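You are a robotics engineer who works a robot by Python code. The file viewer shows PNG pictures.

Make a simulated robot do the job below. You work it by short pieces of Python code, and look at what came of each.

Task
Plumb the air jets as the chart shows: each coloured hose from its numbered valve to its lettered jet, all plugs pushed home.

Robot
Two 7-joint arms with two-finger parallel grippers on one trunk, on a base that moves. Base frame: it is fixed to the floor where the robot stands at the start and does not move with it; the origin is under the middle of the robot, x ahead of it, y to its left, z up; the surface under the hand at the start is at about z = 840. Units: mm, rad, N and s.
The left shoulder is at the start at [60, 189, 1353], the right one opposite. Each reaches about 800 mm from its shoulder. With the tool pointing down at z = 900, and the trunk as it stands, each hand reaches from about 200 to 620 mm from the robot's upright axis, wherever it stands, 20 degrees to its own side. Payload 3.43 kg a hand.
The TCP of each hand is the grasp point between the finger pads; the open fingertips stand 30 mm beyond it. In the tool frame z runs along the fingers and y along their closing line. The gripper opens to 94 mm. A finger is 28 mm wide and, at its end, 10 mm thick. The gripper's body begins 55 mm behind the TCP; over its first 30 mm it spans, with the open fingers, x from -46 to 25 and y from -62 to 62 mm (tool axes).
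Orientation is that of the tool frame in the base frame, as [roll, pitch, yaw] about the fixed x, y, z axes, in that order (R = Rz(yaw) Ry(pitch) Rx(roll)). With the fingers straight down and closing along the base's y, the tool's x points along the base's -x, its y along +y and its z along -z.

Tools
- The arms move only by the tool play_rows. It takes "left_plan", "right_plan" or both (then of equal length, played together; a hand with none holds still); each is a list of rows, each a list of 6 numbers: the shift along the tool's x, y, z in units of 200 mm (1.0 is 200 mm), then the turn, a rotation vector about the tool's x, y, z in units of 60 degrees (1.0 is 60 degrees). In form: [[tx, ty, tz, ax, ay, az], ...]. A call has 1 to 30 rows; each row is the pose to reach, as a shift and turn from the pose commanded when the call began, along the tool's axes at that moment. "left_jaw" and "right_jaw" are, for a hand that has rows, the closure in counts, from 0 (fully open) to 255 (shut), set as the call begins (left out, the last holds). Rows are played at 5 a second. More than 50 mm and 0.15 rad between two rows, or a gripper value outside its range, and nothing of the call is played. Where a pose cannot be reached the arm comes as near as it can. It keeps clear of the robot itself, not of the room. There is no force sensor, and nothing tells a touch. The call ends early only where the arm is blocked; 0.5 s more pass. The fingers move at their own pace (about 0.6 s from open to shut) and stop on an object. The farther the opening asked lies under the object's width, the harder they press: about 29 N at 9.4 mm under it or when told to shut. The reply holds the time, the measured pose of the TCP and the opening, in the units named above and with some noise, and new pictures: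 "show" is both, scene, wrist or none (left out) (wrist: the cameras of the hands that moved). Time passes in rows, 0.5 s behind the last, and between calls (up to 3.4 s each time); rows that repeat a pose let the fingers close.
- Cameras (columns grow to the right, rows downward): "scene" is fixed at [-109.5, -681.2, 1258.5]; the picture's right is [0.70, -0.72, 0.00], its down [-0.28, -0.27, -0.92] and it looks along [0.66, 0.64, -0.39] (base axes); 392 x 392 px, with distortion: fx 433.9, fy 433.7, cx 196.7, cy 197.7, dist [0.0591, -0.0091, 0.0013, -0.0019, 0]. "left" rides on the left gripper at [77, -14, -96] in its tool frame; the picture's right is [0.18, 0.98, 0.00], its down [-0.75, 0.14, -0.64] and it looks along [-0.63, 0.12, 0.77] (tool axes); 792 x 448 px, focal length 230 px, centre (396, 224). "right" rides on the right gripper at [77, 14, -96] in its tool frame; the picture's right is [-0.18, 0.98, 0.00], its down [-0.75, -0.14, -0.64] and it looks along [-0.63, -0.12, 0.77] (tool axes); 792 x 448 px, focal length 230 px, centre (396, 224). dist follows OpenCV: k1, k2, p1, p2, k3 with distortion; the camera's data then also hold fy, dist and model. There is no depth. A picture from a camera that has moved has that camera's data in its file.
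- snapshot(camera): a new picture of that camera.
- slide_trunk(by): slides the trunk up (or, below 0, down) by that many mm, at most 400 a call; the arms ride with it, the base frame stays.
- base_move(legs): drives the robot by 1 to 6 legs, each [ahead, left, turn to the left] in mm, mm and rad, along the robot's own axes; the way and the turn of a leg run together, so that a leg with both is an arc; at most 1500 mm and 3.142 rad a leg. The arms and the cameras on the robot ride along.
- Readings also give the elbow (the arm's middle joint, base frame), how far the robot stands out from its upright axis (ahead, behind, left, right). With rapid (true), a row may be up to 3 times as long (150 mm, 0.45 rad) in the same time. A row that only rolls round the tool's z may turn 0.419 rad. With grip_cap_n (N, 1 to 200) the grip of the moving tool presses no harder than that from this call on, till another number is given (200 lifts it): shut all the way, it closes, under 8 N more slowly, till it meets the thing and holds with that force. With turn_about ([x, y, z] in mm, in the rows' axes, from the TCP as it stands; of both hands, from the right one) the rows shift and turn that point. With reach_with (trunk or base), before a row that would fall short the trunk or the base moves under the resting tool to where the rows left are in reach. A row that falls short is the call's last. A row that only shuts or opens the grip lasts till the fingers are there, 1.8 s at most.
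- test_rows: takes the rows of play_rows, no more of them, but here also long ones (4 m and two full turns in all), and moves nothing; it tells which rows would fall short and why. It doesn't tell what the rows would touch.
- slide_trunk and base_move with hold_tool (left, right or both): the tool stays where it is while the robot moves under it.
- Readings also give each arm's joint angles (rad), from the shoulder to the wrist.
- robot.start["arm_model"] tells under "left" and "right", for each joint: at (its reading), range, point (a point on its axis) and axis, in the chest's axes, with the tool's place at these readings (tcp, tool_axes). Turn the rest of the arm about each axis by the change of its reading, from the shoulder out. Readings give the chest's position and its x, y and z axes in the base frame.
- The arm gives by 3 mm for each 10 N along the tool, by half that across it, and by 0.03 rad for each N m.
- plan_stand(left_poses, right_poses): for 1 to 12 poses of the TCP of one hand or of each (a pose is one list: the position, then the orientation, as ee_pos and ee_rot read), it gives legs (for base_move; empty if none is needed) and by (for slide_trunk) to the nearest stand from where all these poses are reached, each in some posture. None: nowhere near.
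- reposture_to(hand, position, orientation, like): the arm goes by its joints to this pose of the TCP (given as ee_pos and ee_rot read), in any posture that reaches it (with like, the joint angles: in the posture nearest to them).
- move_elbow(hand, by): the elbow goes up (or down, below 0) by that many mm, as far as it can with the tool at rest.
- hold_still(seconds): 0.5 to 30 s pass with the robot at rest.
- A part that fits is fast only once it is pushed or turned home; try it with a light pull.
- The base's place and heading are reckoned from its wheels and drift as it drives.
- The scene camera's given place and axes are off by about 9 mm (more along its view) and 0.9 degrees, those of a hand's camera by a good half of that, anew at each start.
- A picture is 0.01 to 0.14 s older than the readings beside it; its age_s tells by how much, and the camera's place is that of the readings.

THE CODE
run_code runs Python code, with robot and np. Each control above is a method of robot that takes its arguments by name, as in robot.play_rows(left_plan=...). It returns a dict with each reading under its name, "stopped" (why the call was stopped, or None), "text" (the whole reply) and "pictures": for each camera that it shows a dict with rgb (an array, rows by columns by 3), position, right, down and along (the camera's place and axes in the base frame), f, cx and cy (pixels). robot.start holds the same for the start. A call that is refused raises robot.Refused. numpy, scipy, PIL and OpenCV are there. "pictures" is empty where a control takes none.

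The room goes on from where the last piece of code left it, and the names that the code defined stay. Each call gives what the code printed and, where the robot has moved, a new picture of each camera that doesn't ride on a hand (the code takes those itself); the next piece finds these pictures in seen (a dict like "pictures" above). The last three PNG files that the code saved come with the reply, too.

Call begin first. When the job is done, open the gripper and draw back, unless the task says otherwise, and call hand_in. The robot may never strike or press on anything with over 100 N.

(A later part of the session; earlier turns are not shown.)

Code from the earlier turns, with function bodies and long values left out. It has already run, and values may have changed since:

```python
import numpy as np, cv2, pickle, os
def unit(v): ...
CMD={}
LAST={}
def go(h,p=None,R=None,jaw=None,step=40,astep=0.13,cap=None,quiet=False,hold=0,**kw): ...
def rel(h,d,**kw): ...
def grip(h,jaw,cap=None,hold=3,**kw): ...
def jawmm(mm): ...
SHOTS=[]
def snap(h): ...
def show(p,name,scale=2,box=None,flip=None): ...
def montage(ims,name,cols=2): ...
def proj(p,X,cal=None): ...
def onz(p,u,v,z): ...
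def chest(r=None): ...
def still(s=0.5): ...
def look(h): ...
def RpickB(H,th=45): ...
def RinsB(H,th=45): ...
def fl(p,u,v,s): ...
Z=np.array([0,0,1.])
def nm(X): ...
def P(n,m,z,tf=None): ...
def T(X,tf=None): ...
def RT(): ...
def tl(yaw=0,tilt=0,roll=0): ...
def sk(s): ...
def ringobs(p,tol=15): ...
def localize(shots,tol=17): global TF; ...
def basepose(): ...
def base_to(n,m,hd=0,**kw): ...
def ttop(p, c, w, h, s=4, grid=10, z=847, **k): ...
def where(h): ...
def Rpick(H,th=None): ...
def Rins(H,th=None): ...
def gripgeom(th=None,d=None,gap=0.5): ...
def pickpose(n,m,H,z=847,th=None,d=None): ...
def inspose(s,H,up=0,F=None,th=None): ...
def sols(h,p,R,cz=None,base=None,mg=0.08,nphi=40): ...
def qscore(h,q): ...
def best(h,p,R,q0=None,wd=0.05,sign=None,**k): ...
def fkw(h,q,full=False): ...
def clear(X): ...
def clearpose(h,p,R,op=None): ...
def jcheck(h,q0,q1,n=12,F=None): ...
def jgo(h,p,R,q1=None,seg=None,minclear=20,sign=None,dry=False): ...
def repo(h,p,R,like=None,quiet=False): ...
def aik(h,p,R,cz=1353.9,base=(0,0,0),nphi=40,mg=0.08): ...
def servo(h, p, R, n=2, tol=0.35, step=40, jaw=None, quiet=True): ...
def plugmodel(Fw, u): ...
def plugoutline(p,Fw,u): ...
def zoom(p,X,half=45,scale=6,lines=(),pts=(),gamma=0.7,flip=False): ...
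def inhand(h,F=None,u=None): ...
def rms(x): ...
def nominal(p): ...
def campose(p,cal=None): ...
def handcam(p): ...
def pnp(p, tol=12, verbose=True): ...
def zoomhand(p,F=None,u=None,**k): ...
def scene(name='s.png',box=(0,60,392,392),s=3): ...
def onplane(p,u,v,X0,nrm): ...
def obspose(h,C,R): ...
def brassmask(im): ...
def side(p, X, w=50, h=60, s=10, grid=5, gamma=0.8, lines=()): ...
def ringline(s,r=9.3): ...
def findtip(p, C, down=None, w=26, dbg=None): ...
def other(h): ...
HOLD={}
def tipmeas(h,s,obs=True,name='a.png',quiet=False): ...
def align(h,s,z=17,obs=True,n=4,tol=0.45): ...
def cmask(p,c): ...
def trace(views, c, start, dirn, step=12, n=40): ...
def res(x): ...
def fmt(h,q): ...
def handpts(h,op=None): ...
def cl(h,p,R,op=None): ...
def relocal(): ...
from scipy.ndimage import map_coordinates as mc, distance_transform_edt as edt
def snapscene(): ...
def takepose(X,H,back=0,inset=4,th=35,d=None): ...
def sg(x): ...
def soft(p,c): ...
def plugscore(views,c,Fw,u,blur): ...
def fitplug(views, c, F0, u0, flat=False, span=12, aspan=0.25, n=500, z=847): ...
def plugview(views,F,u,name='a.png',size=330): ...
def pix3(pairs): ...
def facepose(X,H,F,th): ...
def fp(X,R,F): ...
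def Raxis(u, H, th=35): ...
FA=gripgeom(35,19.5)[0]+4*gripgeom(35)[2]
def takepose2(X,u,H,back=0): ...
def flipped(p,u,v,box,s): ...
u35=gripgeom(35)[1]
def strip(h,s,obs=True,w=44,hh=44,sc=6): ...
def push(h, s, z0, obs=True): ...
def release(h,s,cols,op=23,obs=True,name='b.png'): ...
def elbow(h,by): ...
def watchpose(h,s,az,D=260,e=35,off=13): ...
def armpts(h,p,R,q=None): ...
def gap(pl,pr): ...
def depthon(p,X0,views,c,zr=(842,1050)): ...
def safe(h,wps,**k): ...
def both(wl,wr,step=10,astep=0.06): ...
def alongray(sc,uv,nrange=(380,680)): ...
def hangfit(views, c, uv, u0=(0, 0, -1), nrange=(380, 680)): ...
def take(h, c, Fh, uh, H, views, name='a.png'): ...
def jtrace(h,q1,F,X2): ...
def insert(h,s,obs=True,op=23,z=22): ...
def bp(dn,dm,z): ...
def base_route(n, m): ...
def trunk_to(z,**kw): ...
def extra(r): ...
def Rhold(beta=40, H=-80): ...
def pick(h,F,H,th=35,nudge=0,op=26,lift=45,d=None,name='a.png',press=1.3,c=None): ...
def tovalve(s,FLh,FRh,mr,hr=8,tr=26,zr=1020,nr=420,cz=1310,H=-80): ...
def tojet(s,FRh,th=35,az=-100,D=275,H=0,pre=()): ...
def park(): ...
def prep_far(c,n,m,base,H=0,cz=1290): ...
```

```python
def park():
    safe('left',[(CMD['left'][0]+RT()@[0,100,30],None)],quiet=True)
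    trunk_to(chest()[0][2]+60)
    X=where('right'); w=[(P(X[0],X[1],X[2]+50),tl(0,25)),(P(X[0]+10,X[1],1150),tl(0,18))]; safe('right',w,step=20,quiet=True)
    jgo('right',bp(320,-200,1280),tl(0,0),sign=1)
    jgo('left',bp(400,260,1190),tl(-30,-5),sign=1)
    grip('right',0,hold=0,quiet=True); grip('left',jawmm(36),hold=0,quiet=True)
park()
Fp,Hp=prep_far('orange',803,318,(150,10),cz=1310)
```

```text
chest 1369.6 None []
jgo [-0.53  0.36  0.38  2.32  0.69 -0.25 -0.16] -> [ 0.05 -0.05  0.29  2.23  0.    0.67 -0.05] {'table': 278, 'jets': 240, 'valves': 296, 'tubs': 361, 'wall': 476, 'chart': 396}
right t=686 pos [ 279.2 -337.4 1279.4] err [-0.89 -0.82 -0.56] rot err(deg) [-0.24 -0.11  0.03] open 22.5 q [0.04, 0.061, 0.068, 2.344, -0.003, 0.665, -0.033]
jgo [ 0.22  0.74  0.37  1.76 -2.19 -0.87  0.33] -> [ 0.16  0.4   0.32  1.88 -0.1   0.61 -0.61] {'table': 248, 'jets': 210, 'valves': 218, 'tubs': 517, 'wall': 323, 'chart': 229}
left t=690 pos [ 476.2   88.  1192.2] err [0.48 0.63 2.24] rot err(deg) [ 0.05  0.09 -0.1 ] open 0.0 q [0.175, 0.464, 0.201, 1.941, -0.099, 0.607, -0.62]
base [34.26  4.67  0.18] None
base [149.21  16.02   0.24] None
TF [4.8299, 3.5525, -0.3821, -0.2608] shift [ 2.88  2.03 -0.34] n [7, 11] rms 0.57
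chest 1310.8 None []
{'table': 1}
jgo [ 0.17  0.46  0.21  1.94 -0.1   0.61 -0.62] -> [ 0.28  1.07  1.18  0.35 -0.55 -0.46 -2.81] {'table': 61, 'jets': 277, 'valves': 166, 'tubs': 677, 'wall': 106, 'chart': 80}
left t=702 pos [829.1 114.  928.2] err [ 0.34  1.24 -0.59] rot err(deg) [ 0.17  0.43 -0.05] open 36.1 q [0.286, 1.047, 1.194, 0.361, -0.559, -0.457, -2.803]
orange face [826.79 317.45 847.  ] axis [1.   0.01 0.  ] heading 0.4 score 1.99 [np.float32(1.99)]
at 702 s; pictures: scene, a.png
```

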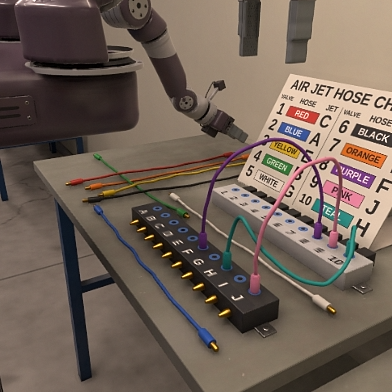

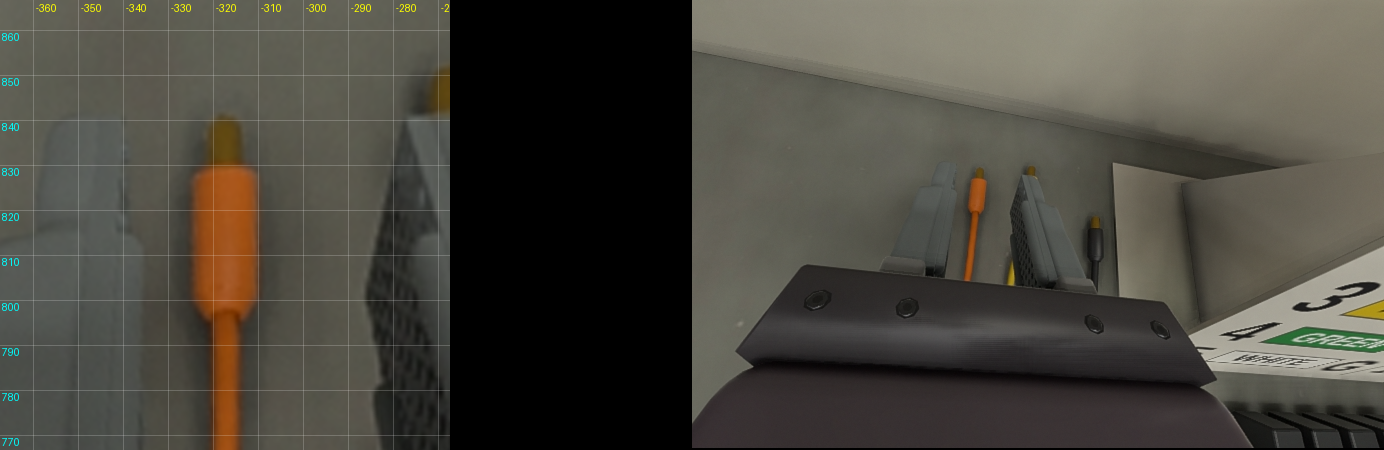

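```python
def lift_far(FLh,m,hold=(660,300,1350)):
    X=where('left'); safe('left',[fp((min(770,X[0]),X[1]+5,1030),Rpick(0,45),FLh)],step=20,quiet=True)
    trunk_to(1405)
    p,R_=fp(hold,Rhold(),FLh); q1=best('left',p,R_,sign=-1,wd=0.05); jgo('left',p,R_,q1,seg=6); still(1)
    assert LAST['r']['left_opening']>10
rel('left',[0,0,30],quiet=True); trunk_to(1275)
FL=pick('left',Fp+[1,0,0],Hp,35,op=24,d=19,c='orange')
lift_far(FL,317,(660,260,1350)); scene(box=(0,0,392,300),s=2)
```

```text
chest 1277.4 None []
orange face [826.78 317.11 847.  ] axis [1.   0.03 0.  ] heading 1.7 score 1.86 [np.float32(1.86)]
pick [(24.2, [1.2, 0.4, -0.5]), (12.4, [1.8, -0.9, -0.2]), (12.4, [0.5, -0.7, 42.1])]
chest 1403.2 None []
jgo [ 0.29  0.38  1.09  1.06 -0.93 -0.25 -2.44] -> [ 0.6   0.23  0.41  1.88 -1.63 -1.03 -0.31] {'table': 314, 'jets': 426, 'valves': 350, 'tubs': 744, 'wall': 141, 'chart': 152}
left t=726 pos [ 684.5  113.2 1370.5] err [-1.99 -0.11  0.98] rot err(deg) [-0.15  0.19 -0.07] open 12.4 q [0.609, 0.202, 0.471, 1.859, -1.641, -1.04, -0.309]
at 727 s; pictures: scene, a.png, s.png
```

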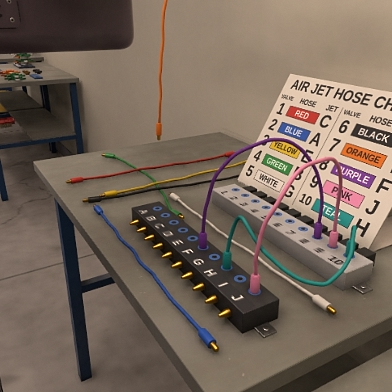

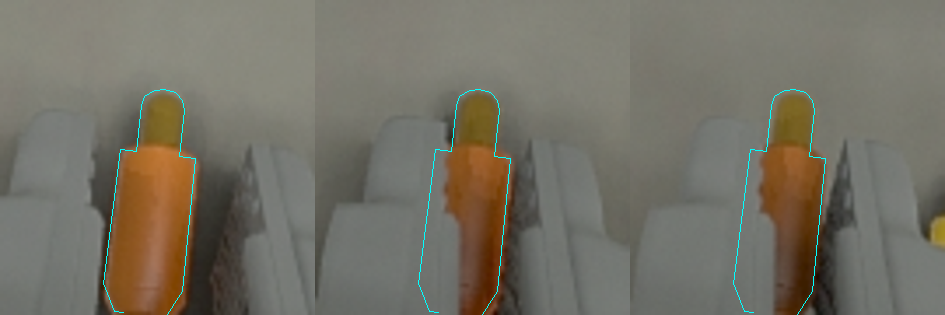

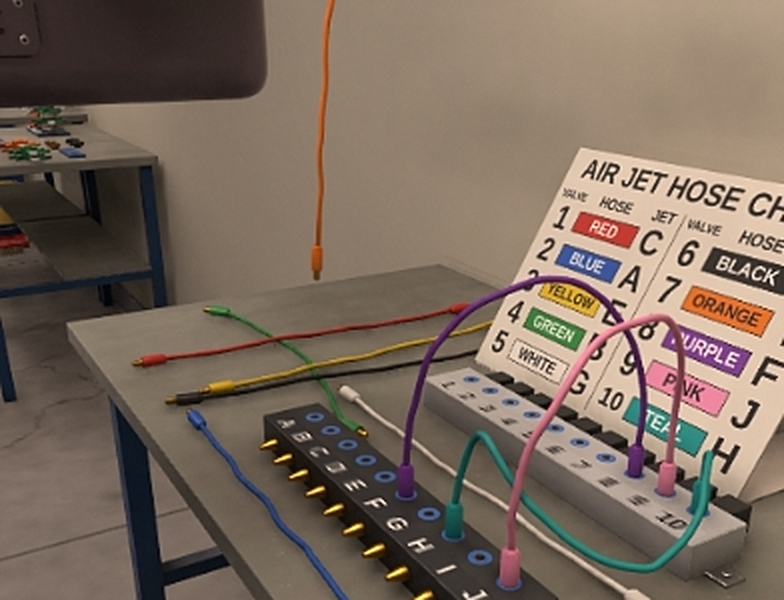

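```python
def hang_and_look(c,FLh,base,H=15,hold=(600,50,1345),u0=(0,0,-1)):
    if base: base_route(*base); relocal()
    safe('left',[fp(hold,Rhold(),FLh)],step=8,quiet=True)
    grip('right',jawmm(70),hold=0,quiet=True); X0=np.array(hold)+[-135,-3,-385]
    p,R_=takepose2(X0,(0,0,-1),H,105); q1=best('right',p,R_,q0=np.array([-.6,.8,.6,1.8,0.3,-.8,0]),sign=-1,wd=0.1)
    safe('right',[(P(365,X0[1]-60,1230),tl(10,0))],quiet=True); jgo('right',p,R_,q1)
    still(2); a=pnp(snap('right'),verbose=False); sc=snapscene()
    Fh,uh=fitplug([a,sc],c,X0,u0,span=22,aspan=0.3,n=2500)
    montage(plugview([a,sc],Fh,uh,None,300)+[show(sc,'a.png',1.25,(60,20,300,260)),show(a,'a.png',1,(250,60,550,360),flip=1)],'a.png',4)
    return Fh,uh,[a,sc]
Fh,uh,V=hang_and_look('orange',FL,(30,-60),H=5)
```

```text
base [34.1  12.88  0.39] None
base [ 28.97 -59.8    0.51] None
TF [2.9262, 1.5933, -0.05, -0.2583] shift [-1.32 -0.79  0.33] n [4, 4] rms 0.27
jgo [-0.71  0.52  0.07  2.03 -0.01  0.52  0.55] -> [-1.11  1.12  0.45  1.69  0.89 -0.68  0.17] {'table': 124, 'jets': 86, 'valves': 207, 'tubs': 408, 'wall': 475, 'chart': 347}
right t=746 pos [342.  -50.4 995.6] err [-1.13  0.37 -0.39] rot err(deg) [ 0.06  0.16 -0.13] open 70.1 q [-1.114, 1.121, 0.429, 1.71, 0.901, -0.677, 0.164]
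orange face [454.48  48.8  966.38] axis [ 0.01  0.01 -1.  ] heading 31.8 score 2.90 [np.float32(1.92), np.float32(0.98)]
at 749 s; pictures: scene, a.png
```

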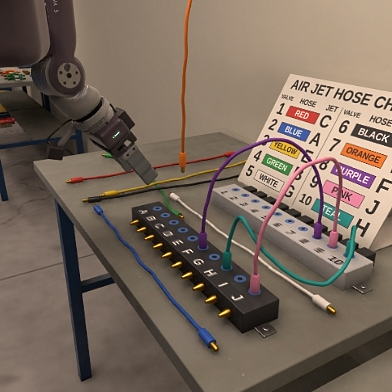

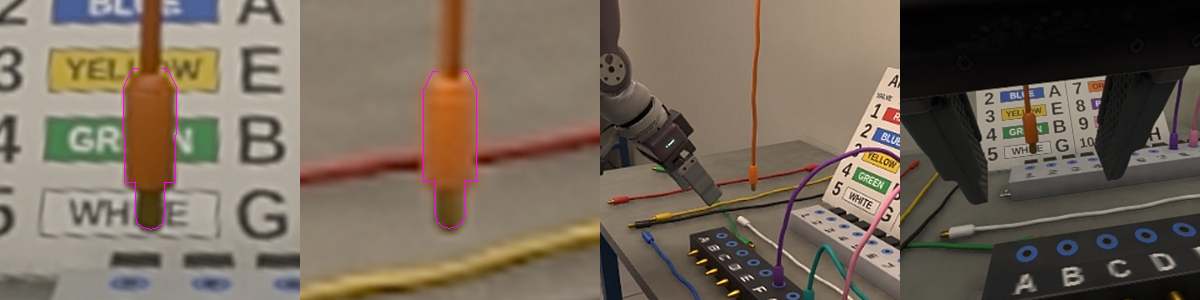

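```python
def arch(FLh,ml=0,mr=0,H=-80):
    assert LAST['r']['right_opening']>10
    both([fp((610,ml+30,1230),Rhold(55),FLh),fp((610,ml,1100),Rins(H),FLh)],[fp((420,mr+20,1000),Rins(5),FA),fp((400,mr,1020),Rins(0),FA)],step=12)
Fh,uh=take('right','orange',Fh,uh,-8,V,name='c.png')
arch(FL)
tovalve(7,FL,FA,-60,hr=3,nr=405,zr=1015)
```

```text
orange face [454.18  48.67 966.53] axis [ 0.01  0.01 -1.  ] heading 43.0 score 4.89 [np.float32(1.89), np.float32(2.01), np.float32(0.98)]
right t=755 pos [ 438.1  -59.3 1003.4] err [0.68 1.17 0.98] rot err(deg) [ 0.01 -0.09  0.22] open 12.6 q [-0.939, 1.244, 0.215, 1.532, 1.274, -0.559, -0.236]
left t=760 pos [ 595.7 -132.5 1134.9] err [ 1.15 -0.39 -0.59] rot err(deg) [-0.08 -0.16  0.23] open 12.4 q [0.014, 1.108, 0.07, 1.312, -2.208, -0.78, 1.004]
right t=760 pos [ 370.6  -96.4 1055.1] err [-1.49 -0.47 -0.89] rot err(deg) [-0.2   0.1  -0.11] open 12.6 q [-0.963, 0.911, 0.44, 1.868, 0.885, -0.658, 0.099]
left t=762 pos [ 576.1 -186.6 1123.5] err [ 1.   -0.46  0.41] rot err(deg) [-0.14 -0.16  0.17] open 12.4 q [-0.103, 1.127, 0.084, 1.3, -2.14, -0.714, 1.038]
right t=762 pos [ 374.8 -117.5 1140.4] err [0.7  0.49 0.63] rot err(deg) [0.02 0.23 0.06] open 12.6 q [-0.852, 0.625, 0.37, 2.098, 0.866, -0.506, -0.075]
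chest 1312.4 None []
left t=768 pos [ 547.  -280.2  941.2] err [1.3  1.6  0.21] rot err(deg) [-0.12  0.08  0.  ] open 12.4 q [-0.3, 1.463, 0.042, 0.995, -2.073, -0.625, 1.154]
right t=768 pos [ 366.7 -158.4 1053.1] err [-0.41 -1.06 -0.29] rot err(deg) [ 0.03 -0.49  0.2 ] open 12.6 q [-0.71, 0.557, 0.419, 2.142, 0.684, -0.443, -0.031]
face offset n,m,z [-1.16 -0.86 29.39] 2 views, miss 0.9, in hand [ 0.24  0.67 -0.94] rings [3, 8]
at 768 s; pictures: scene, c.png, a.png, b.png
```

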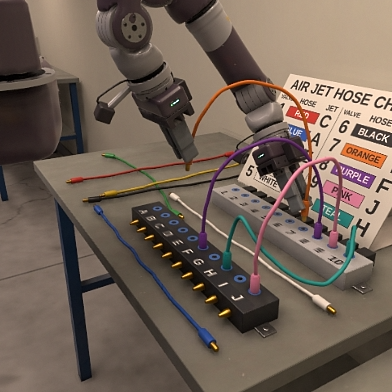

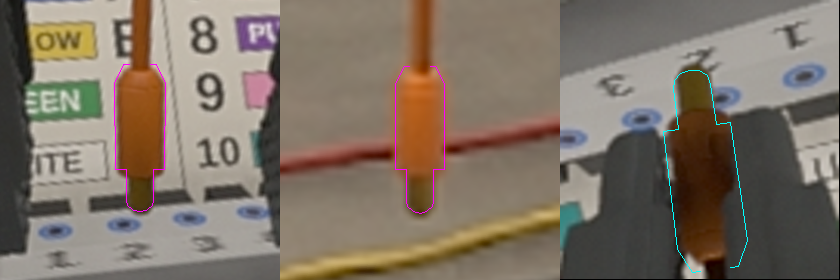

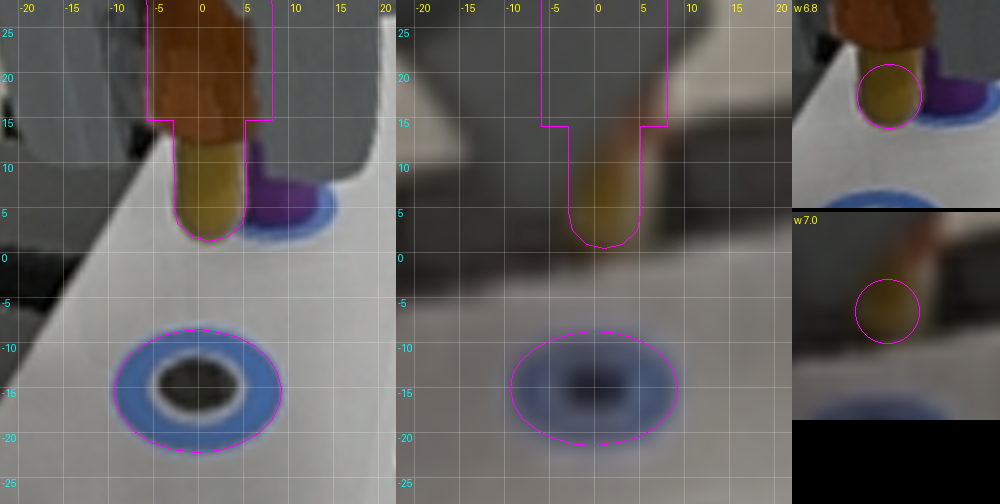

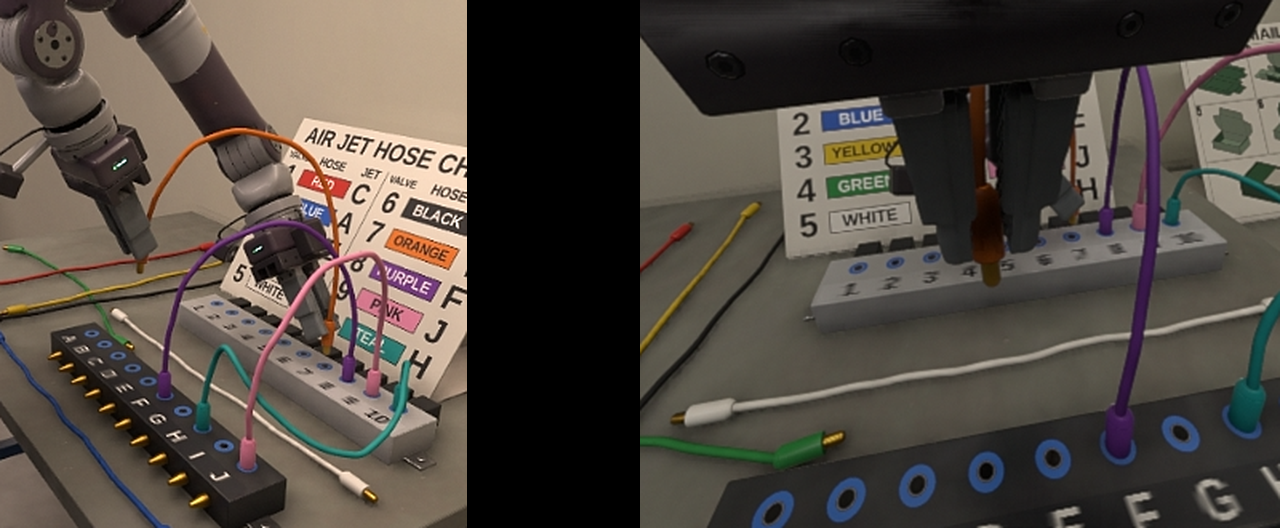

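```python
ok=insert('left',7); os.remove('a.png')
```

```text
face offset n,m,z [-1.18 -0.81 29.42] 2 views, miss 0.9, in hand [ 0.25  0.65 -0.98] rings [3, 8]
face offset n,m,z [-0.38 -0.42 22.86] 2 views, miss 0.4, in hand [-0.09  0.89 -1.7 ] rings [3, 8]
push 7 ok aim:face ['12.0:12.2', '9.0:9.5', '6.0:7.0', '2.0:4.7', '-2.0:1.7', '-4.5:-0.9', '-6.5:-1.3', '-6.5:-1.3', '2.2:-0.1', '-6.3:-1.2', '-1.0:-0.6']
at 782 s; pictures: scene, b.png
```

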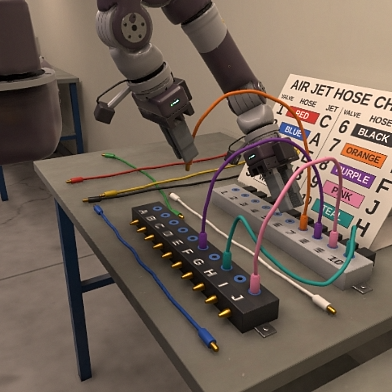

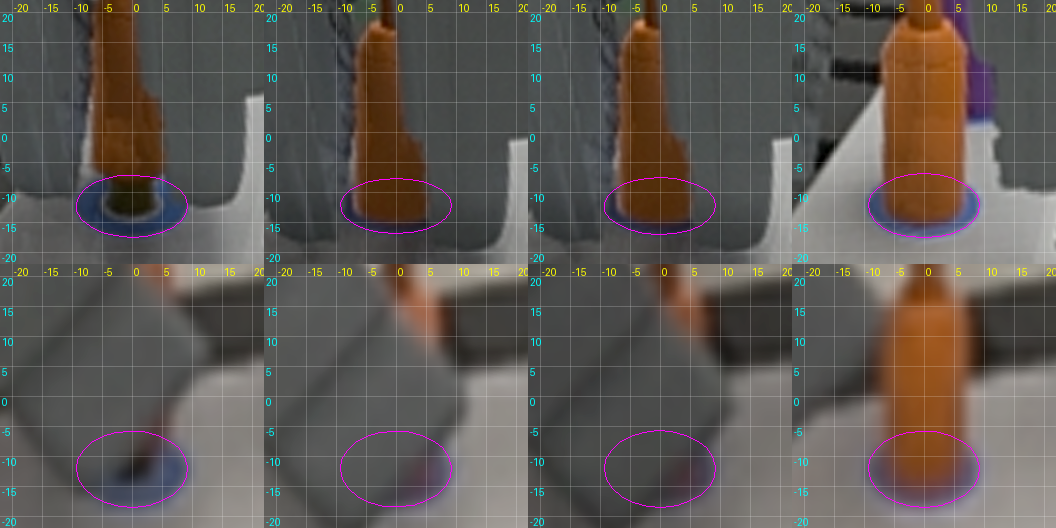

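```python
def topz(p,s,c):
    # height of the plug's silhouette features from the side picture: lowest coloured row near the axis
    S3=P(*sk(s)); o=campose(p)[0]; d=S3-o; ex=unit([d[1],-d[0],0]); zs=np.arange(-12,45,0.1)
    m=soft(p,c); out=[]
    for off in (0,):
        uv=proj(p,S3+np.outer(zs,Z)+off*ex)*2-0.5; v=mc(m,[uv[:,1],uv[:,0]],order=1); j=np.argmax(v>0.5)
    e=np.arctan2(-d[2],np.hypot(d[0],d[1])); return zs[j]+7*np.tan(e)
def repress(h,s,H,c):
    R=Rins(H); Fz=gripgeom(35,22)[0]+4*gripgeom(35)[2]; a=pnp(look(h),verbose=False); z1=topz(a,s,c)
    # use the camera to place the hand
    oc=campose(a)[0]; t,Rm=CMD[h]; err=oc-(t+Rm@campose(handcam(a))[0])
    p=P(*sk(s))-R@Fz-err; go(h,p,R,step=8,quiet=True,hold=1); grip(h,255,hold=4,quiet=True)
    a=pnp(snap(h),verbose=False); o0=campose(a)[0]; log=[]
    for d in (3,6.5,0.3):
        go(h,p-[0,0,d],None,step=3,quiet=True,hold=2); a=pnp(snap(h),verbose=False); log.append((d,round(float((o0-campose(a)[0])[2]),1)))
    grip(h,jawmm(23),hold=3,quiet=True); rel(h,-R[:,2]*28+R[:,0]*8+[0,0,1.5],step=10,quiet=True); a=pnp(look(h),verbose=False)
    print('repress',log,'shoulder gap before/after',z1.round(1),topz(a,s,c).round(1)); return a
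a0=pnp(snap('left'),verbose=False); a=repress('left',7,-80,'orange')
montage([side(x,P(*sk(7))+[0,0,12],44,44,9,lines=[ringline(7)])[0] for x in (a0,a)],'a.png')
```

```text
repress [(3, 0.5), (6.5, 1.0), (0.3, 0.1)] shoulder gap before/after 1.3 1.2
at 791 s; pictures: scene, a.png
```

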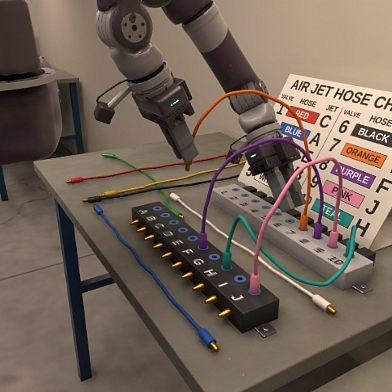

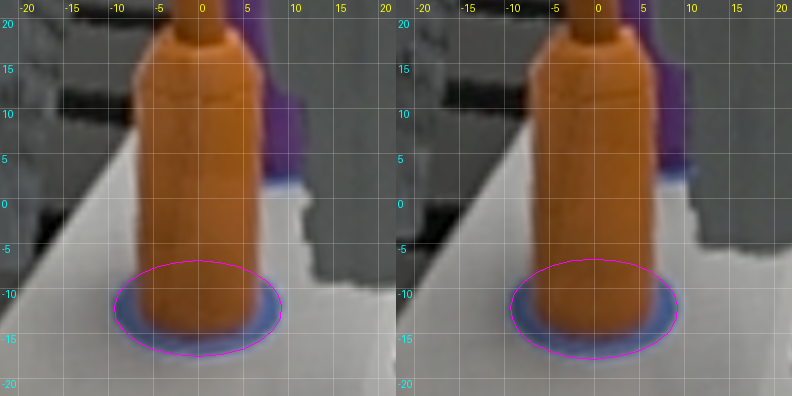

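```python
safe('left',[(CMD['left'][0]+RT()@[0,110,80],None)],step=20,quiet=True); grip('left',255,hold=0,quiet=True)
safe('right',[fp((410,-60,1060),Rins(0),FA)],quiet=True)
base_to(-25,-70); relocal()
safe('right',[fp((365,-150,1050),Rins(0),FA),fp((365,-231,1010),Rins(0),FA),fp((385,-231,940),Rins(0),FA)],step=10)
pw=watchpose('left','I',-112,D=350,e=32); print(T(pw[0])); safe('left',[pw])
a=look('left'); montage([show(snapscene(),'a.png',2.2,(100,60,392,340)),show(a,'a.png',2.4,(270,0,560,256),flip=1)],'a.png')
```

```text
base [-26.3  -72.83   0.25] None
TF [3.063, 1.5676, -0.2388, -0.2567] shift [ 0.48  0.68 -0.19] n [5, 6] rms 0.56
right t=803 pos [ 299.3 -315.5  976.9] err [ 0.09 -0.49  1.09] rot err(deg) [-0.21  0.23 -0.  ] open 12.6 q [-0.145, 0.733, 0.728, 2.0, 0.108, -0.929, 0.052]
[ 479.2   -74.17 1060.99]
left t=805 pos [ 447.1 -188.9 1060.8] err [-0.62  2.95  0.05] rot err(deg) [-0.04  0.11  0.27] open 0.0 q [-0.11, 1.138, 0.099, 1.241, -2.278, -1.115, 0.721]
at 806 s; pictures: scene, a.png
```

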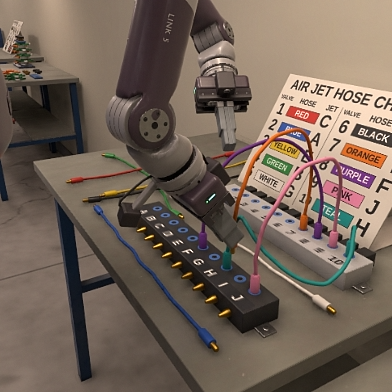

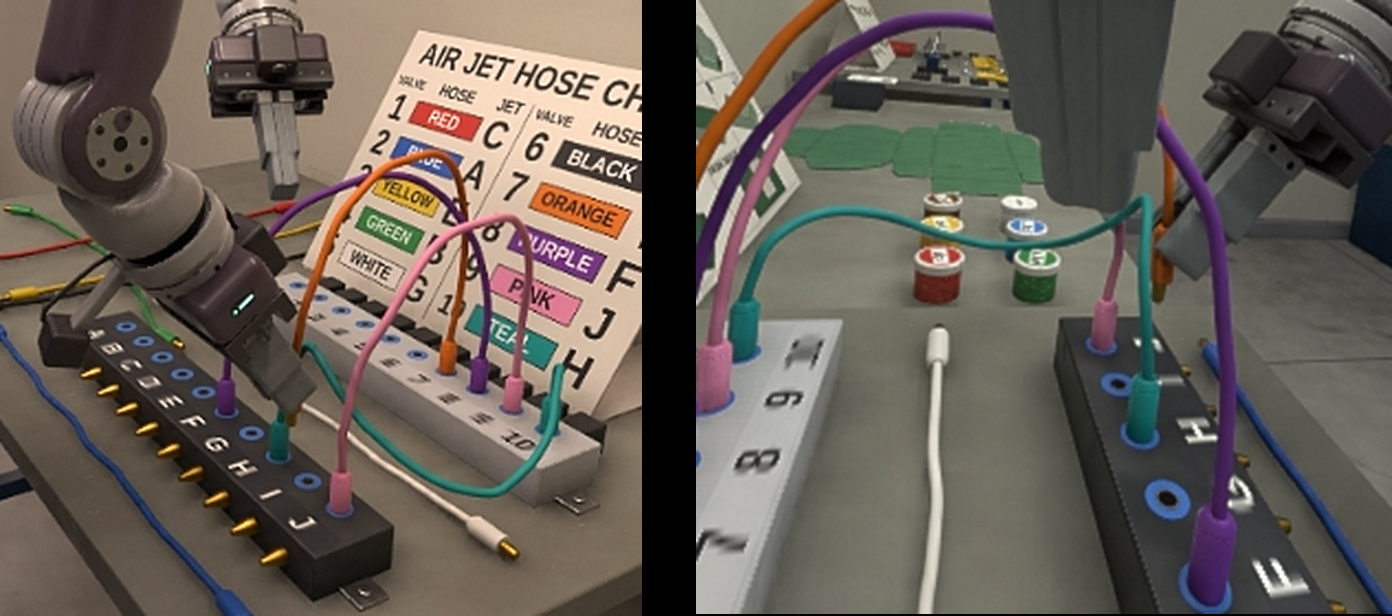

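```python
safe('right',[fp((383,-231,912),Rins(0),FA),fp(sk('I')+[0,0,28],Rins(0),FA)],step=6)
HOLD.clear(); HOLD['C']=FA+9.5*u35
off,msg=tipmeas('right','I'); show(SHOTS[-1],'b.png',3,(300,40,500,190),flip=1)
```

```text
right t=808 pos [ 315.5 -319.   941. ] err [ 0.93 -0.27 -0.31] rot err(deg) [-0.12  0.2   0.06] open 12.6 q [-0.134, 0.859, 0.723, 1.861, 0.101, -0.911, 0.045]
face offset n,m,z [ 0.33  1.3  27.52] 2 views, miss 0.5, in hand [3.94 0.51 0.34] rings [4, 2]
at 808 s; pictures: scene, a.png, b.png
```

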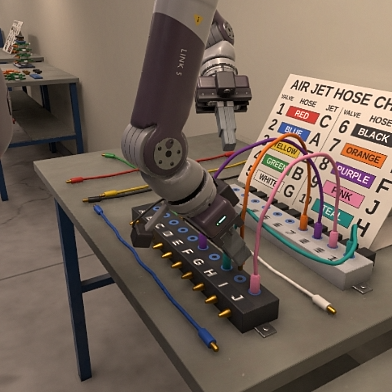

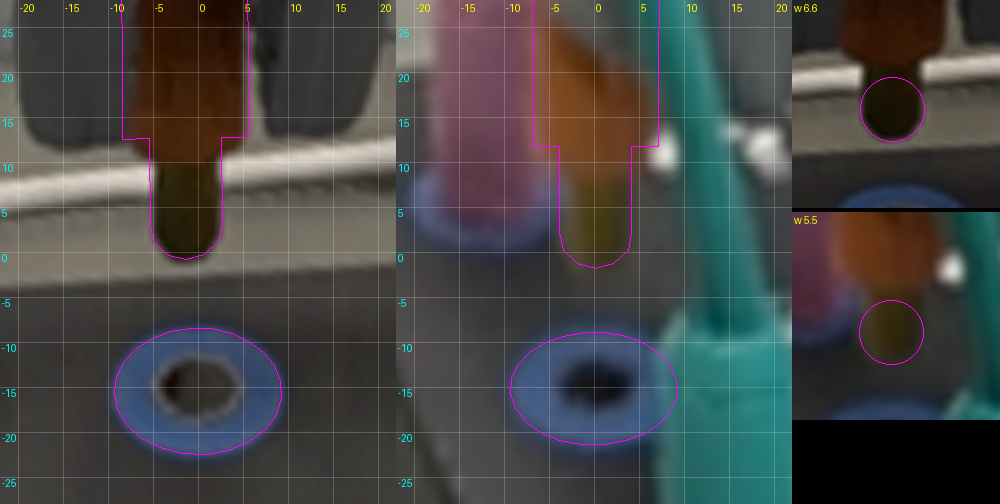

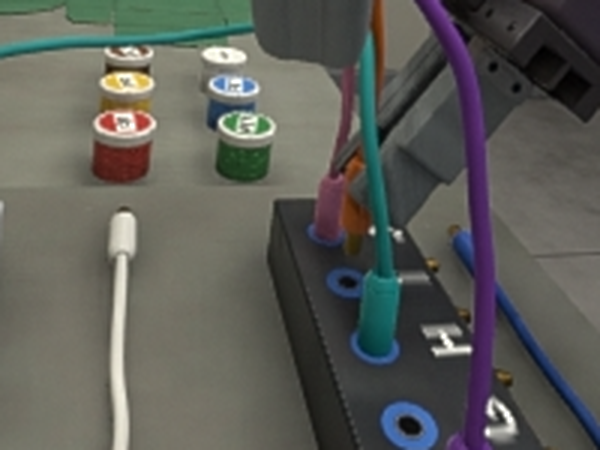

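```python
ok=insert('right','I',op=19); os.remove('a.png')
```

```text
face offset n,m,z [ 0.34  1.35 27.36] 2 views, miss 0.6, in hand [4.01 0.56 0.51] rings [4, 2]
face offset n,m,z [-0.62  0.35 23.02] 2 views, miss 0.3, in hand [ 3.49  0.53 -0.13] rings [4, 2]
face offset n,m,z [ 0.73  0.46 23.55] 2 views, miss 0.9, in hand [ 2.31  0.69 -1.02] rings [4, 2]
face offset n,m,z [ 0.82  0.07 23.33] 2 views, miss 1.5, in hand [ 1.48  0.78 -1.29] rings [4, 2]
face offset n,m,z [ 0.78  0.37 23.63] 2 views, miss 2.1, in hand [ 0.45  1.08 -3.1 ] rings [3, 1]
face offset n,m,z [ 0.66 -0.3  23.78] 2 views, miss 2.5, in hand [-0.6   1.05 -3.24] rings [3, 1]
face offset n,m,z [-0.02  0.61 22.79] NOT FOUND, predicted rings [3, 1]
Traceback (most recent call last):
  File "code111", line 2, in <module>
    ok=insert('right','I',op=19); os.remove('a.png')
RuntimeError: tip not found
at 815 s; pictures: scene, a.png
```

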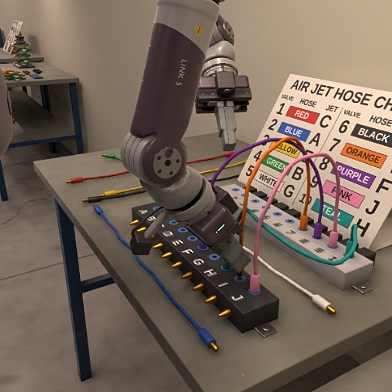

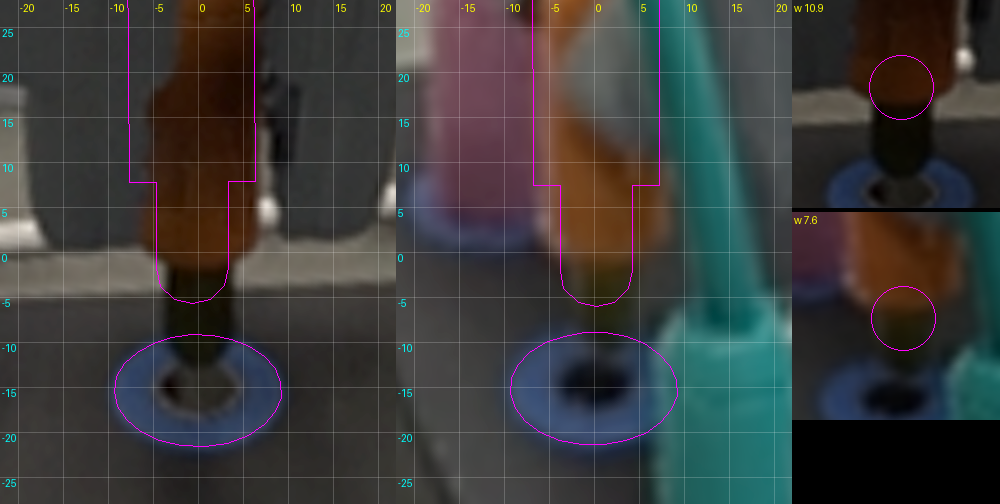

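```python
lib24=r'''
def tippred(h,s,obs=True,name=None):
    still(); a=pnp(snap(h),verbose=False); S3=P(*sk(s)); u=gripgeom(HOLD.get('th'))[1]
    oc,Rc,_=campose(a); oh,Rh,_=campose(handcam(a)); C=oc+Rc@Rh.T@(HOLD['C']-oh); uw=Rc@Rh.T@u
    off=RT().T@(C-S3)+[0,0,9.5]
    if name:
        cams=[a]+([pnp(snap(other(h)),verbose=False)] if obs else [])
        montage([side(c,S3+[0,0,12],36,40,8,lines=plugoutline(c,C-9.5*uw,uw)+[ringline(s)],gamma=0.65)[0] for c in cams],name)
    return off,len(ringobs(a,12))
def align(h,s,z=20,obs=True,n=7,tol=0.55):
    log=[]
    for i in range(n):
        off,k=tippred(h,s); log.append((off.round(1).tolist(),k)); e=off-[0,0,z]
        if k==0: raise RuntimeError('no rings')
        if np.hypot(*e[:2])<tol and abs(e[2])<2: break
        if i<n-1: rel(h,-RT()@e*(1 if np.linalg.norm(e)>2.5 else 0.6),step=10,quiet=True,hold=1)
    print('align',log); tippred(h,s,obs,'a.png')
    return off
def insert(h,s,obs=True,op=23,z=20):
    off=align(h,s,z,obs)
    if np.hypot(*off[:2])>0.9: print('not aligned'); return False
    ok,cols=push(h,s,off[2],obs)
    if ok: release(h,s,cols,op,obs)
    else: montage([c[0] for c in cols]+[c[1] for c in cols if len(c)>1],'b.png',len(cols))
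    return ok
'''
open('lib24.py','w').write(lib24); exec(lib24)
HOLD['C']=gripgeom(35)[0]+9.5*u35+[3.9,0.53,0.3]
off=align('right','I',20)
```

```text
align [([-1.7, 0.1, 17.4], 3), ([-0.0, -0.5, 19.6], 4)]
at 817 s; pictures: scene, a.png
```

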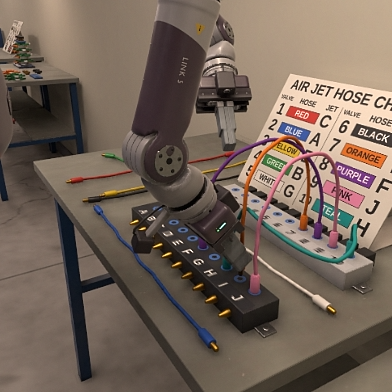

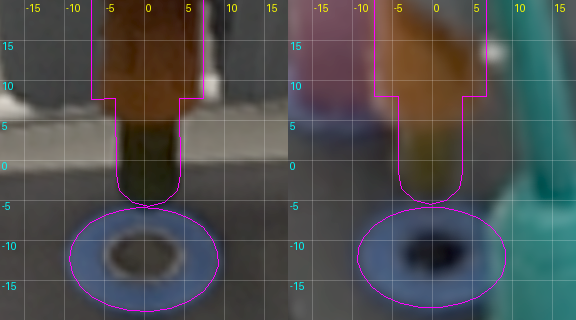

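```python
ok=insert('right','I',op=19); os.remove('a.png')
```

```text
align [([0.0, -0.6, 19.6], 4), ([0.1, -0.1, 20.6], 4)]
push I ok aim:face ['12.0:12.0', '9.0:9.7', '6.0:6.0', '2.0:3.7', '-2.0:0.3', '-4.5:-1.0', '-6.5:-1.4', '-6.5:-1.3', '2.1:0.6', '-6.4:-1.1', '-1.1:-0.1']
at 831 s; pictures: scene, b.png
```

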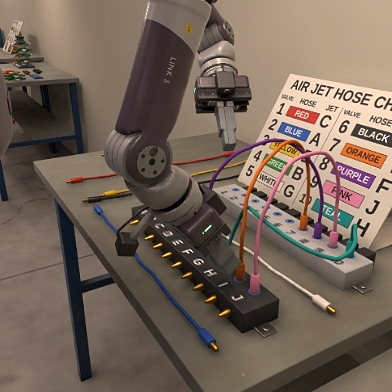

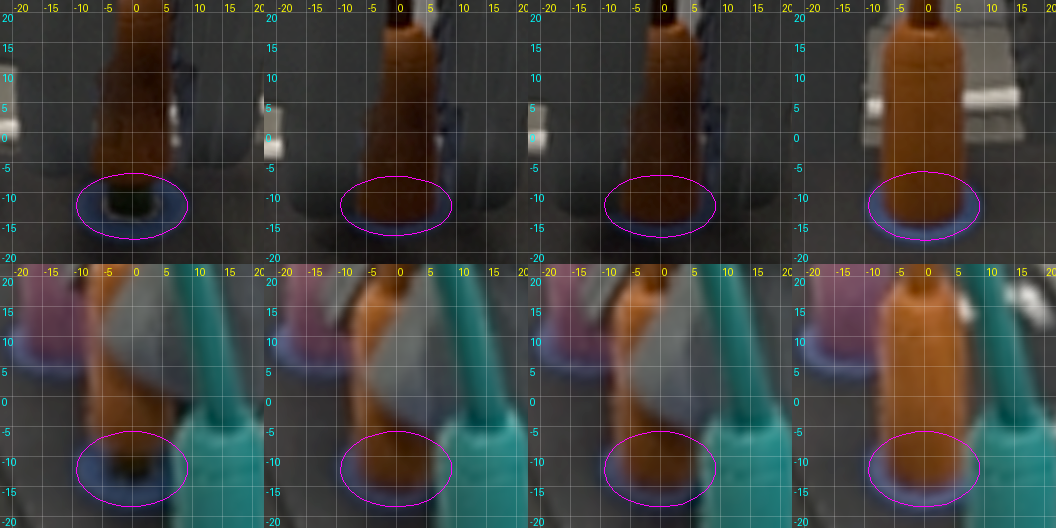

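```python
park()
base_route(140,0); relocal()
safe('left',[(P(690,270,1100),tl(-30,-10))],jaw=0)
a=look('left')
montage([ttop(a,[730,230],200,220,3,20),show(snapscene(),'a.png',2,(0,60,392,350))],'a.png')
```

```text
chest 1373.2 None []
jgo [-0.11  0.38  0.41  2.2   0.21 -0.17 -0.1 ] -> [ 0.05 -0.08  0.35  2.19  0.    0.67 -0.05] {'table': 277, 'jets': 239, 'valves': 296, 'tubs': 286, 'wall': 505, 'chart': 396}
right t=838 pos [ 217.4 -336.7 1280.4] err [-0.23  0.1   0.64] rot err(deg) [-0.17 -0.07 -0.11] open 19.6 q [0.042, 0.017, 0.143, 2.316, -0.002, 0.661, -0.038]
jgo [ 0.09  1.05  0.09  1.3  -2.41 -1.23  0.66] -> [ 0.17  0.38  0.36  1.86 -0.1   0.61 -0.61] {'table': 280, 'jets': 246, 'valves': 251, 'tubs': 484, 'wall': 278, 'chart': 200}
left t=843 pos [ 412.    88.1 1191.3] err [0.19 0.29 1.54] rot err(deg) [ 0.3   0.01 -0.09] open 0.0 q [0.169, 0.436, 0.243, 1.937, -0.108, 0.593, -0.6]
base [-27.88   3.57  -0.01] None
base [143.53  -3.12  -0.13] None
TF [5.8937, 3.9358, -0.1761, -0.2639] shift [ 1.24 -0.92  0.06] n [6, 9] rms 0.61
left t=851 pos [ 741.5   84.3 1101.2] err [-0.94 -0.28  1.38] rot err(deg) [-0.12  0.08 -0.09] open 94.0 q [0.117, 1.121, 0.066, 1.141, -0.126, 0.956, -0.569]
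at 852 s; pictures: scene, a.png
```

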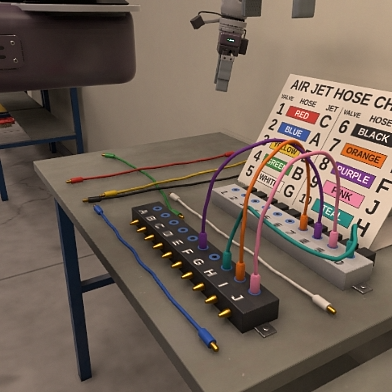

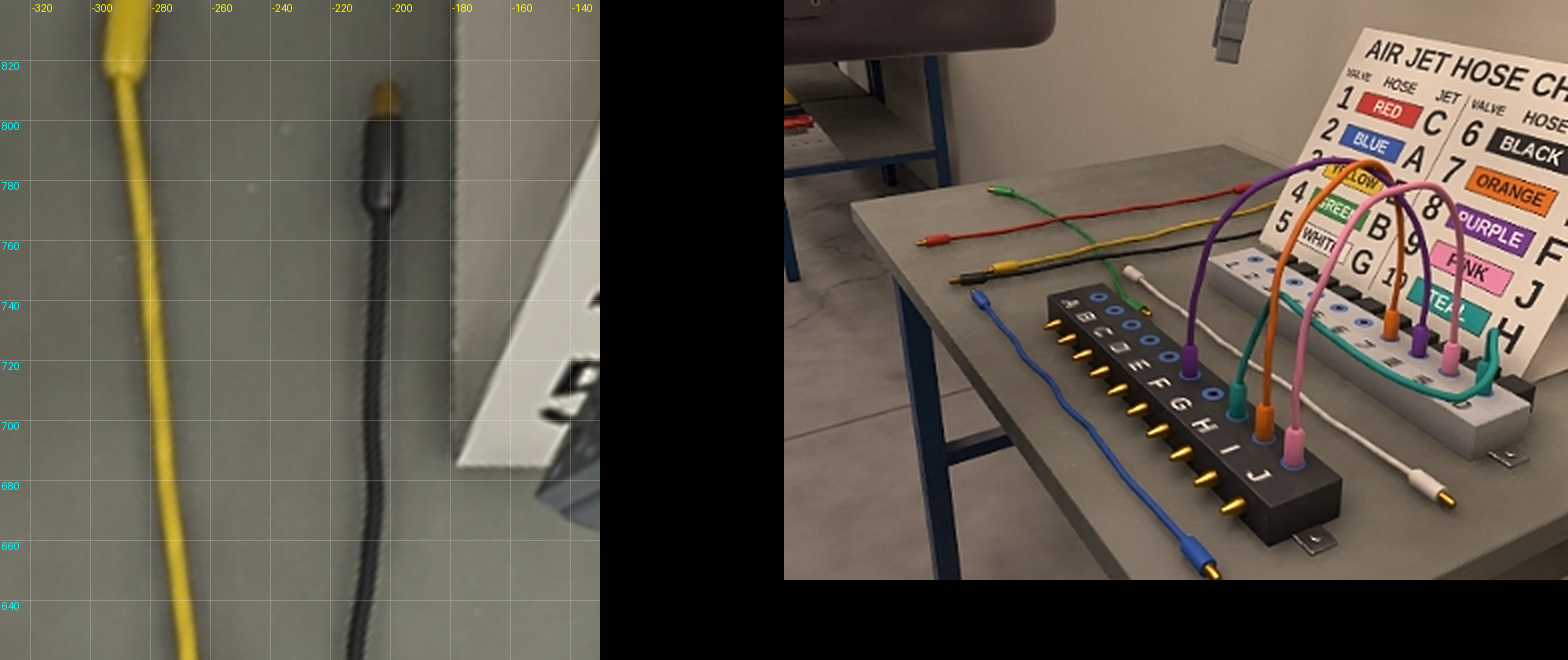

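```python
Rv=tl(-8,0); p=P(648,211.5,870.0); print(cl('left',p,Rv,24),best('left',p,Rv,sign=1))
trunk_to(1310)
safe('left',[(p+RT()@[-20,20,110],Rv),(p+[0,0,40],Rv)],jaw=jawmm(24),step=20)
a=look('left'); ia=ttop(a,[640,212],70,90,5,10,z=843)
safe('left',[(p+[0,0,6],Rv),(p-[0,0,0.7],Rv)],step=6); still(); b=snap('left')
grip('left',255,cap=20,hold=6)
rel('left',[0,0,25],step=6); c=look('left')
montage([ia]+[zoom(handcam(s),np.array([0,0,30.]),56,4) for s in (b,c)],'a.png',3)
```

```text
{'table': 0, 'chart': 29} [ 0.05  1.4   0.67  0.53 -0.    0.54 -0.2 ]
chest 1310.2 None []
left t=856 pos [686.6  39.1 911.2] err [-0.03  0.03  1.38] rot err(deg) [ 0.03 -0.01 -0.  ] open 23.3 q [0.047, 1.204, 0.246, 1.285, 0.0, 0.403, -0.194]
left t=858 pos [687.2  39.3 869.7] err [0.57 0.23 0.58] rot err(deg) [ 0.03 -0.01 -0.  ] open 23.6 q [0.049, 1.335, 0.237, 1.175, 0.0, 0.393, -0.194]
left t=861 pos [688.8  37.5 870.6] err [ 2.17 -1.57  1.48] rot err(deg) [ 0.03 -0.01 -0.  ] open 5.3 q [0.047, 1.335, 0.236, 1.173, -0.002, 0.394, -0.192]
left t=862 pos [688.7  38.  894.3] err [ 2.07 -1.07  0.18] rot err(deg) [ 0.05  0.04 -0.  ] open 5.3 q [0.047, 1.255, 0.248, 1.236, -0.002, 0.403, -0.192]
at 863 s; pictures: scene, a.png
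```

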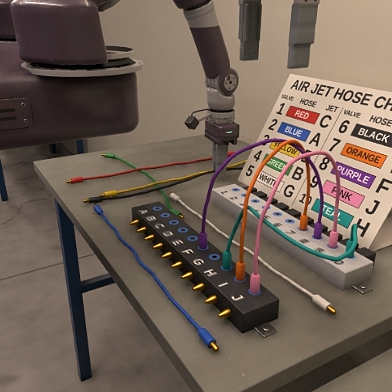

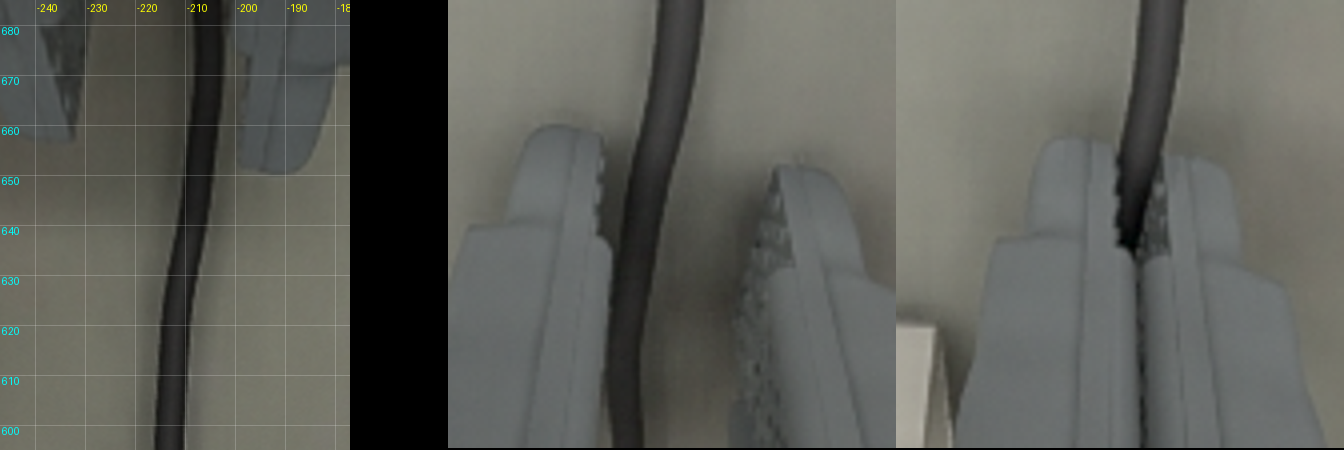

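```python
safe('left',[(P(625,232,950),tl(0,5)),(P(600,250,1020),tl(5,10))],step=10); still()
ims=[show(snapscene(),'a.png',2.4,(20,60,300,260))]
safe('left',[(P(590,440,1020),tl(25,10))],step=12); still()
ims.append(show(snapscene(),'a.png',2.4,(20,60,300,260))); montage(ims,'a.png')
```

```text
left t=867 pos [ 652.1   87.9 1019.7] err [ 1.76 -0.86 -0.12] rot err(deg) [-0.18  0.12  0.31] open 5.3 q [0.155, 0.705, 0.394, 1.751, 0.131, 0.119, -0.201]
left t=871 pos [ 690.7  274.1 1020. ] err [ 0.45 -0.69  0.18] rot err(deg) [-0.19 -0.06  0.2 ] open 5.3 q [0.578, 0.838, 0.311, 1.531, 0.093, 0.29, -0.232]
at 872 s; pictures: scene, a.png
```

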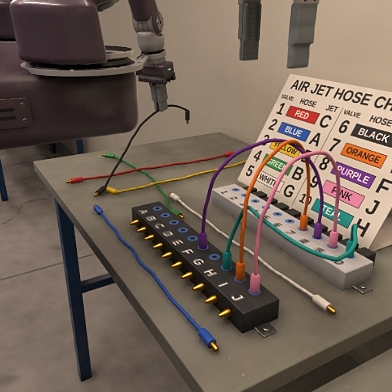

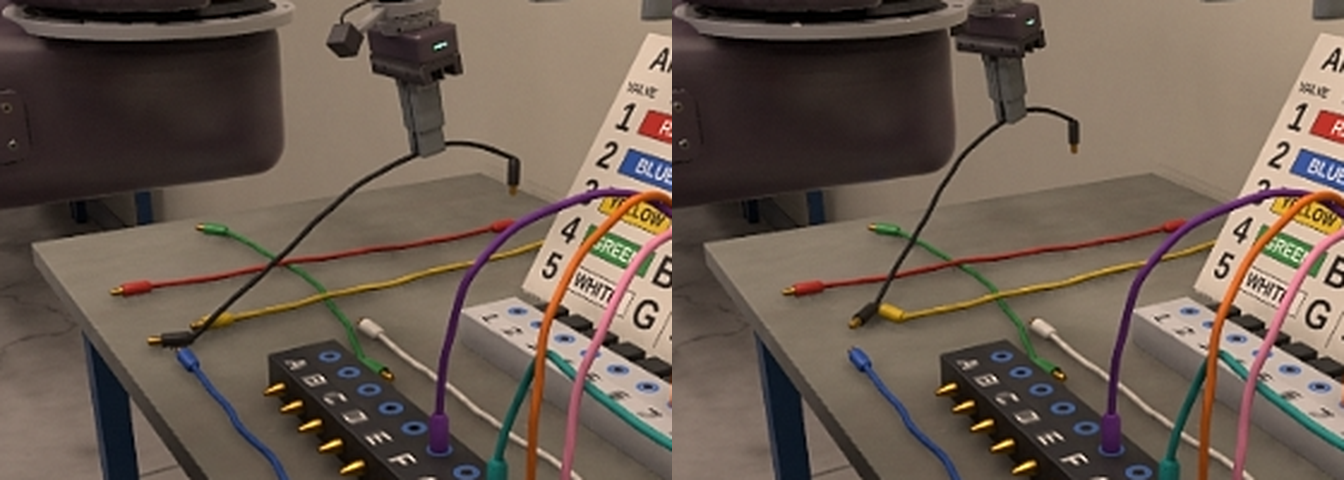

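```python
safe('left',[(P(635,460,990),tl(22,10)),(P(635,460,925),tl(22,3)),(P(610,450,895),tl(22,0)),(P(575,436,876),tl(22,0))],step=8); still()
grip('left',jawmm(22),cap=200,hold=4,quiet=True); rel('left',[0,0,50],step=12,quiet=True)
safe('left',[(P(720,490,1010),tl(10,-8))],jaw=0); a=look('left')
montage([ttop(a,[660,470],200,220,2.5,20),show(snapscene(),'a.png',2.4,(20,60,300,260))],'a.png')
```

```text
left t=878 pos [674.8 274.2 875.2] err [ 0.08 -0.64 -0.62] rot err(deg) [ 0.21 -0.03  0.15] open 5.3 q [0.576, 1.299, 0.279, 1.159, -0.007, 0.403, -0.194]
left hand would fall short: row 1 (row 1: joint 6 at its end (1 is at the shoulder); short by 75.0 mm and 0.122 rad; no clear posture reaches the last pose from here; it does with the base 71.0 mm ahead and 71.0 to the left; it does with the tool turned by [0.332, -0.401, -0.052] rad about the base axes; with reach_with the robot looks for a place from which the rows are in reach)
Traceback (most recent call last):
  File "code117", line 4, in <module>
    safe('left',[(P(720,490,1010),tl(10,-8))],jaw=0); a=look('left')
    ~~~~^^^^^^^^^^^^^^^^^^^^^^^^^^^^^^^^^^^^^^^^^^^^
RuntimeError: not in reach
at 882 s; pictures: scene
```

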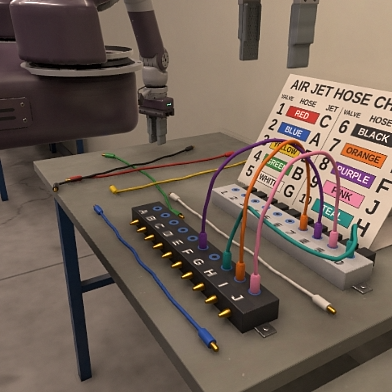

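```python
safe('left',[(P(600,430,1020),tl(15,0))],jaw=0); a=look('left'); sc=snapscene()
print(T(onz(sc,191,147,847)),T(onz(sc,54,187,847)))
montage([ttop(a,[680,460],200,240,2.4,20),show(sc,'a.png',2.8,(20,100,280,260))],'a.png')
```

```text
left t=883 pos [ 696.   259.8 1019.4] err [-1.29 -2.72 -0.42] rot err(deg) [ 0.15 -0.29  0.39] open 93.7 q [0.536, 0.929, 0.257, 1.374, -0.003, 0.578, -0.274]
[723.81 485.73 847.18] [259.99 366.46 847.18]
at 883 s; pictures: scene, a.png
```

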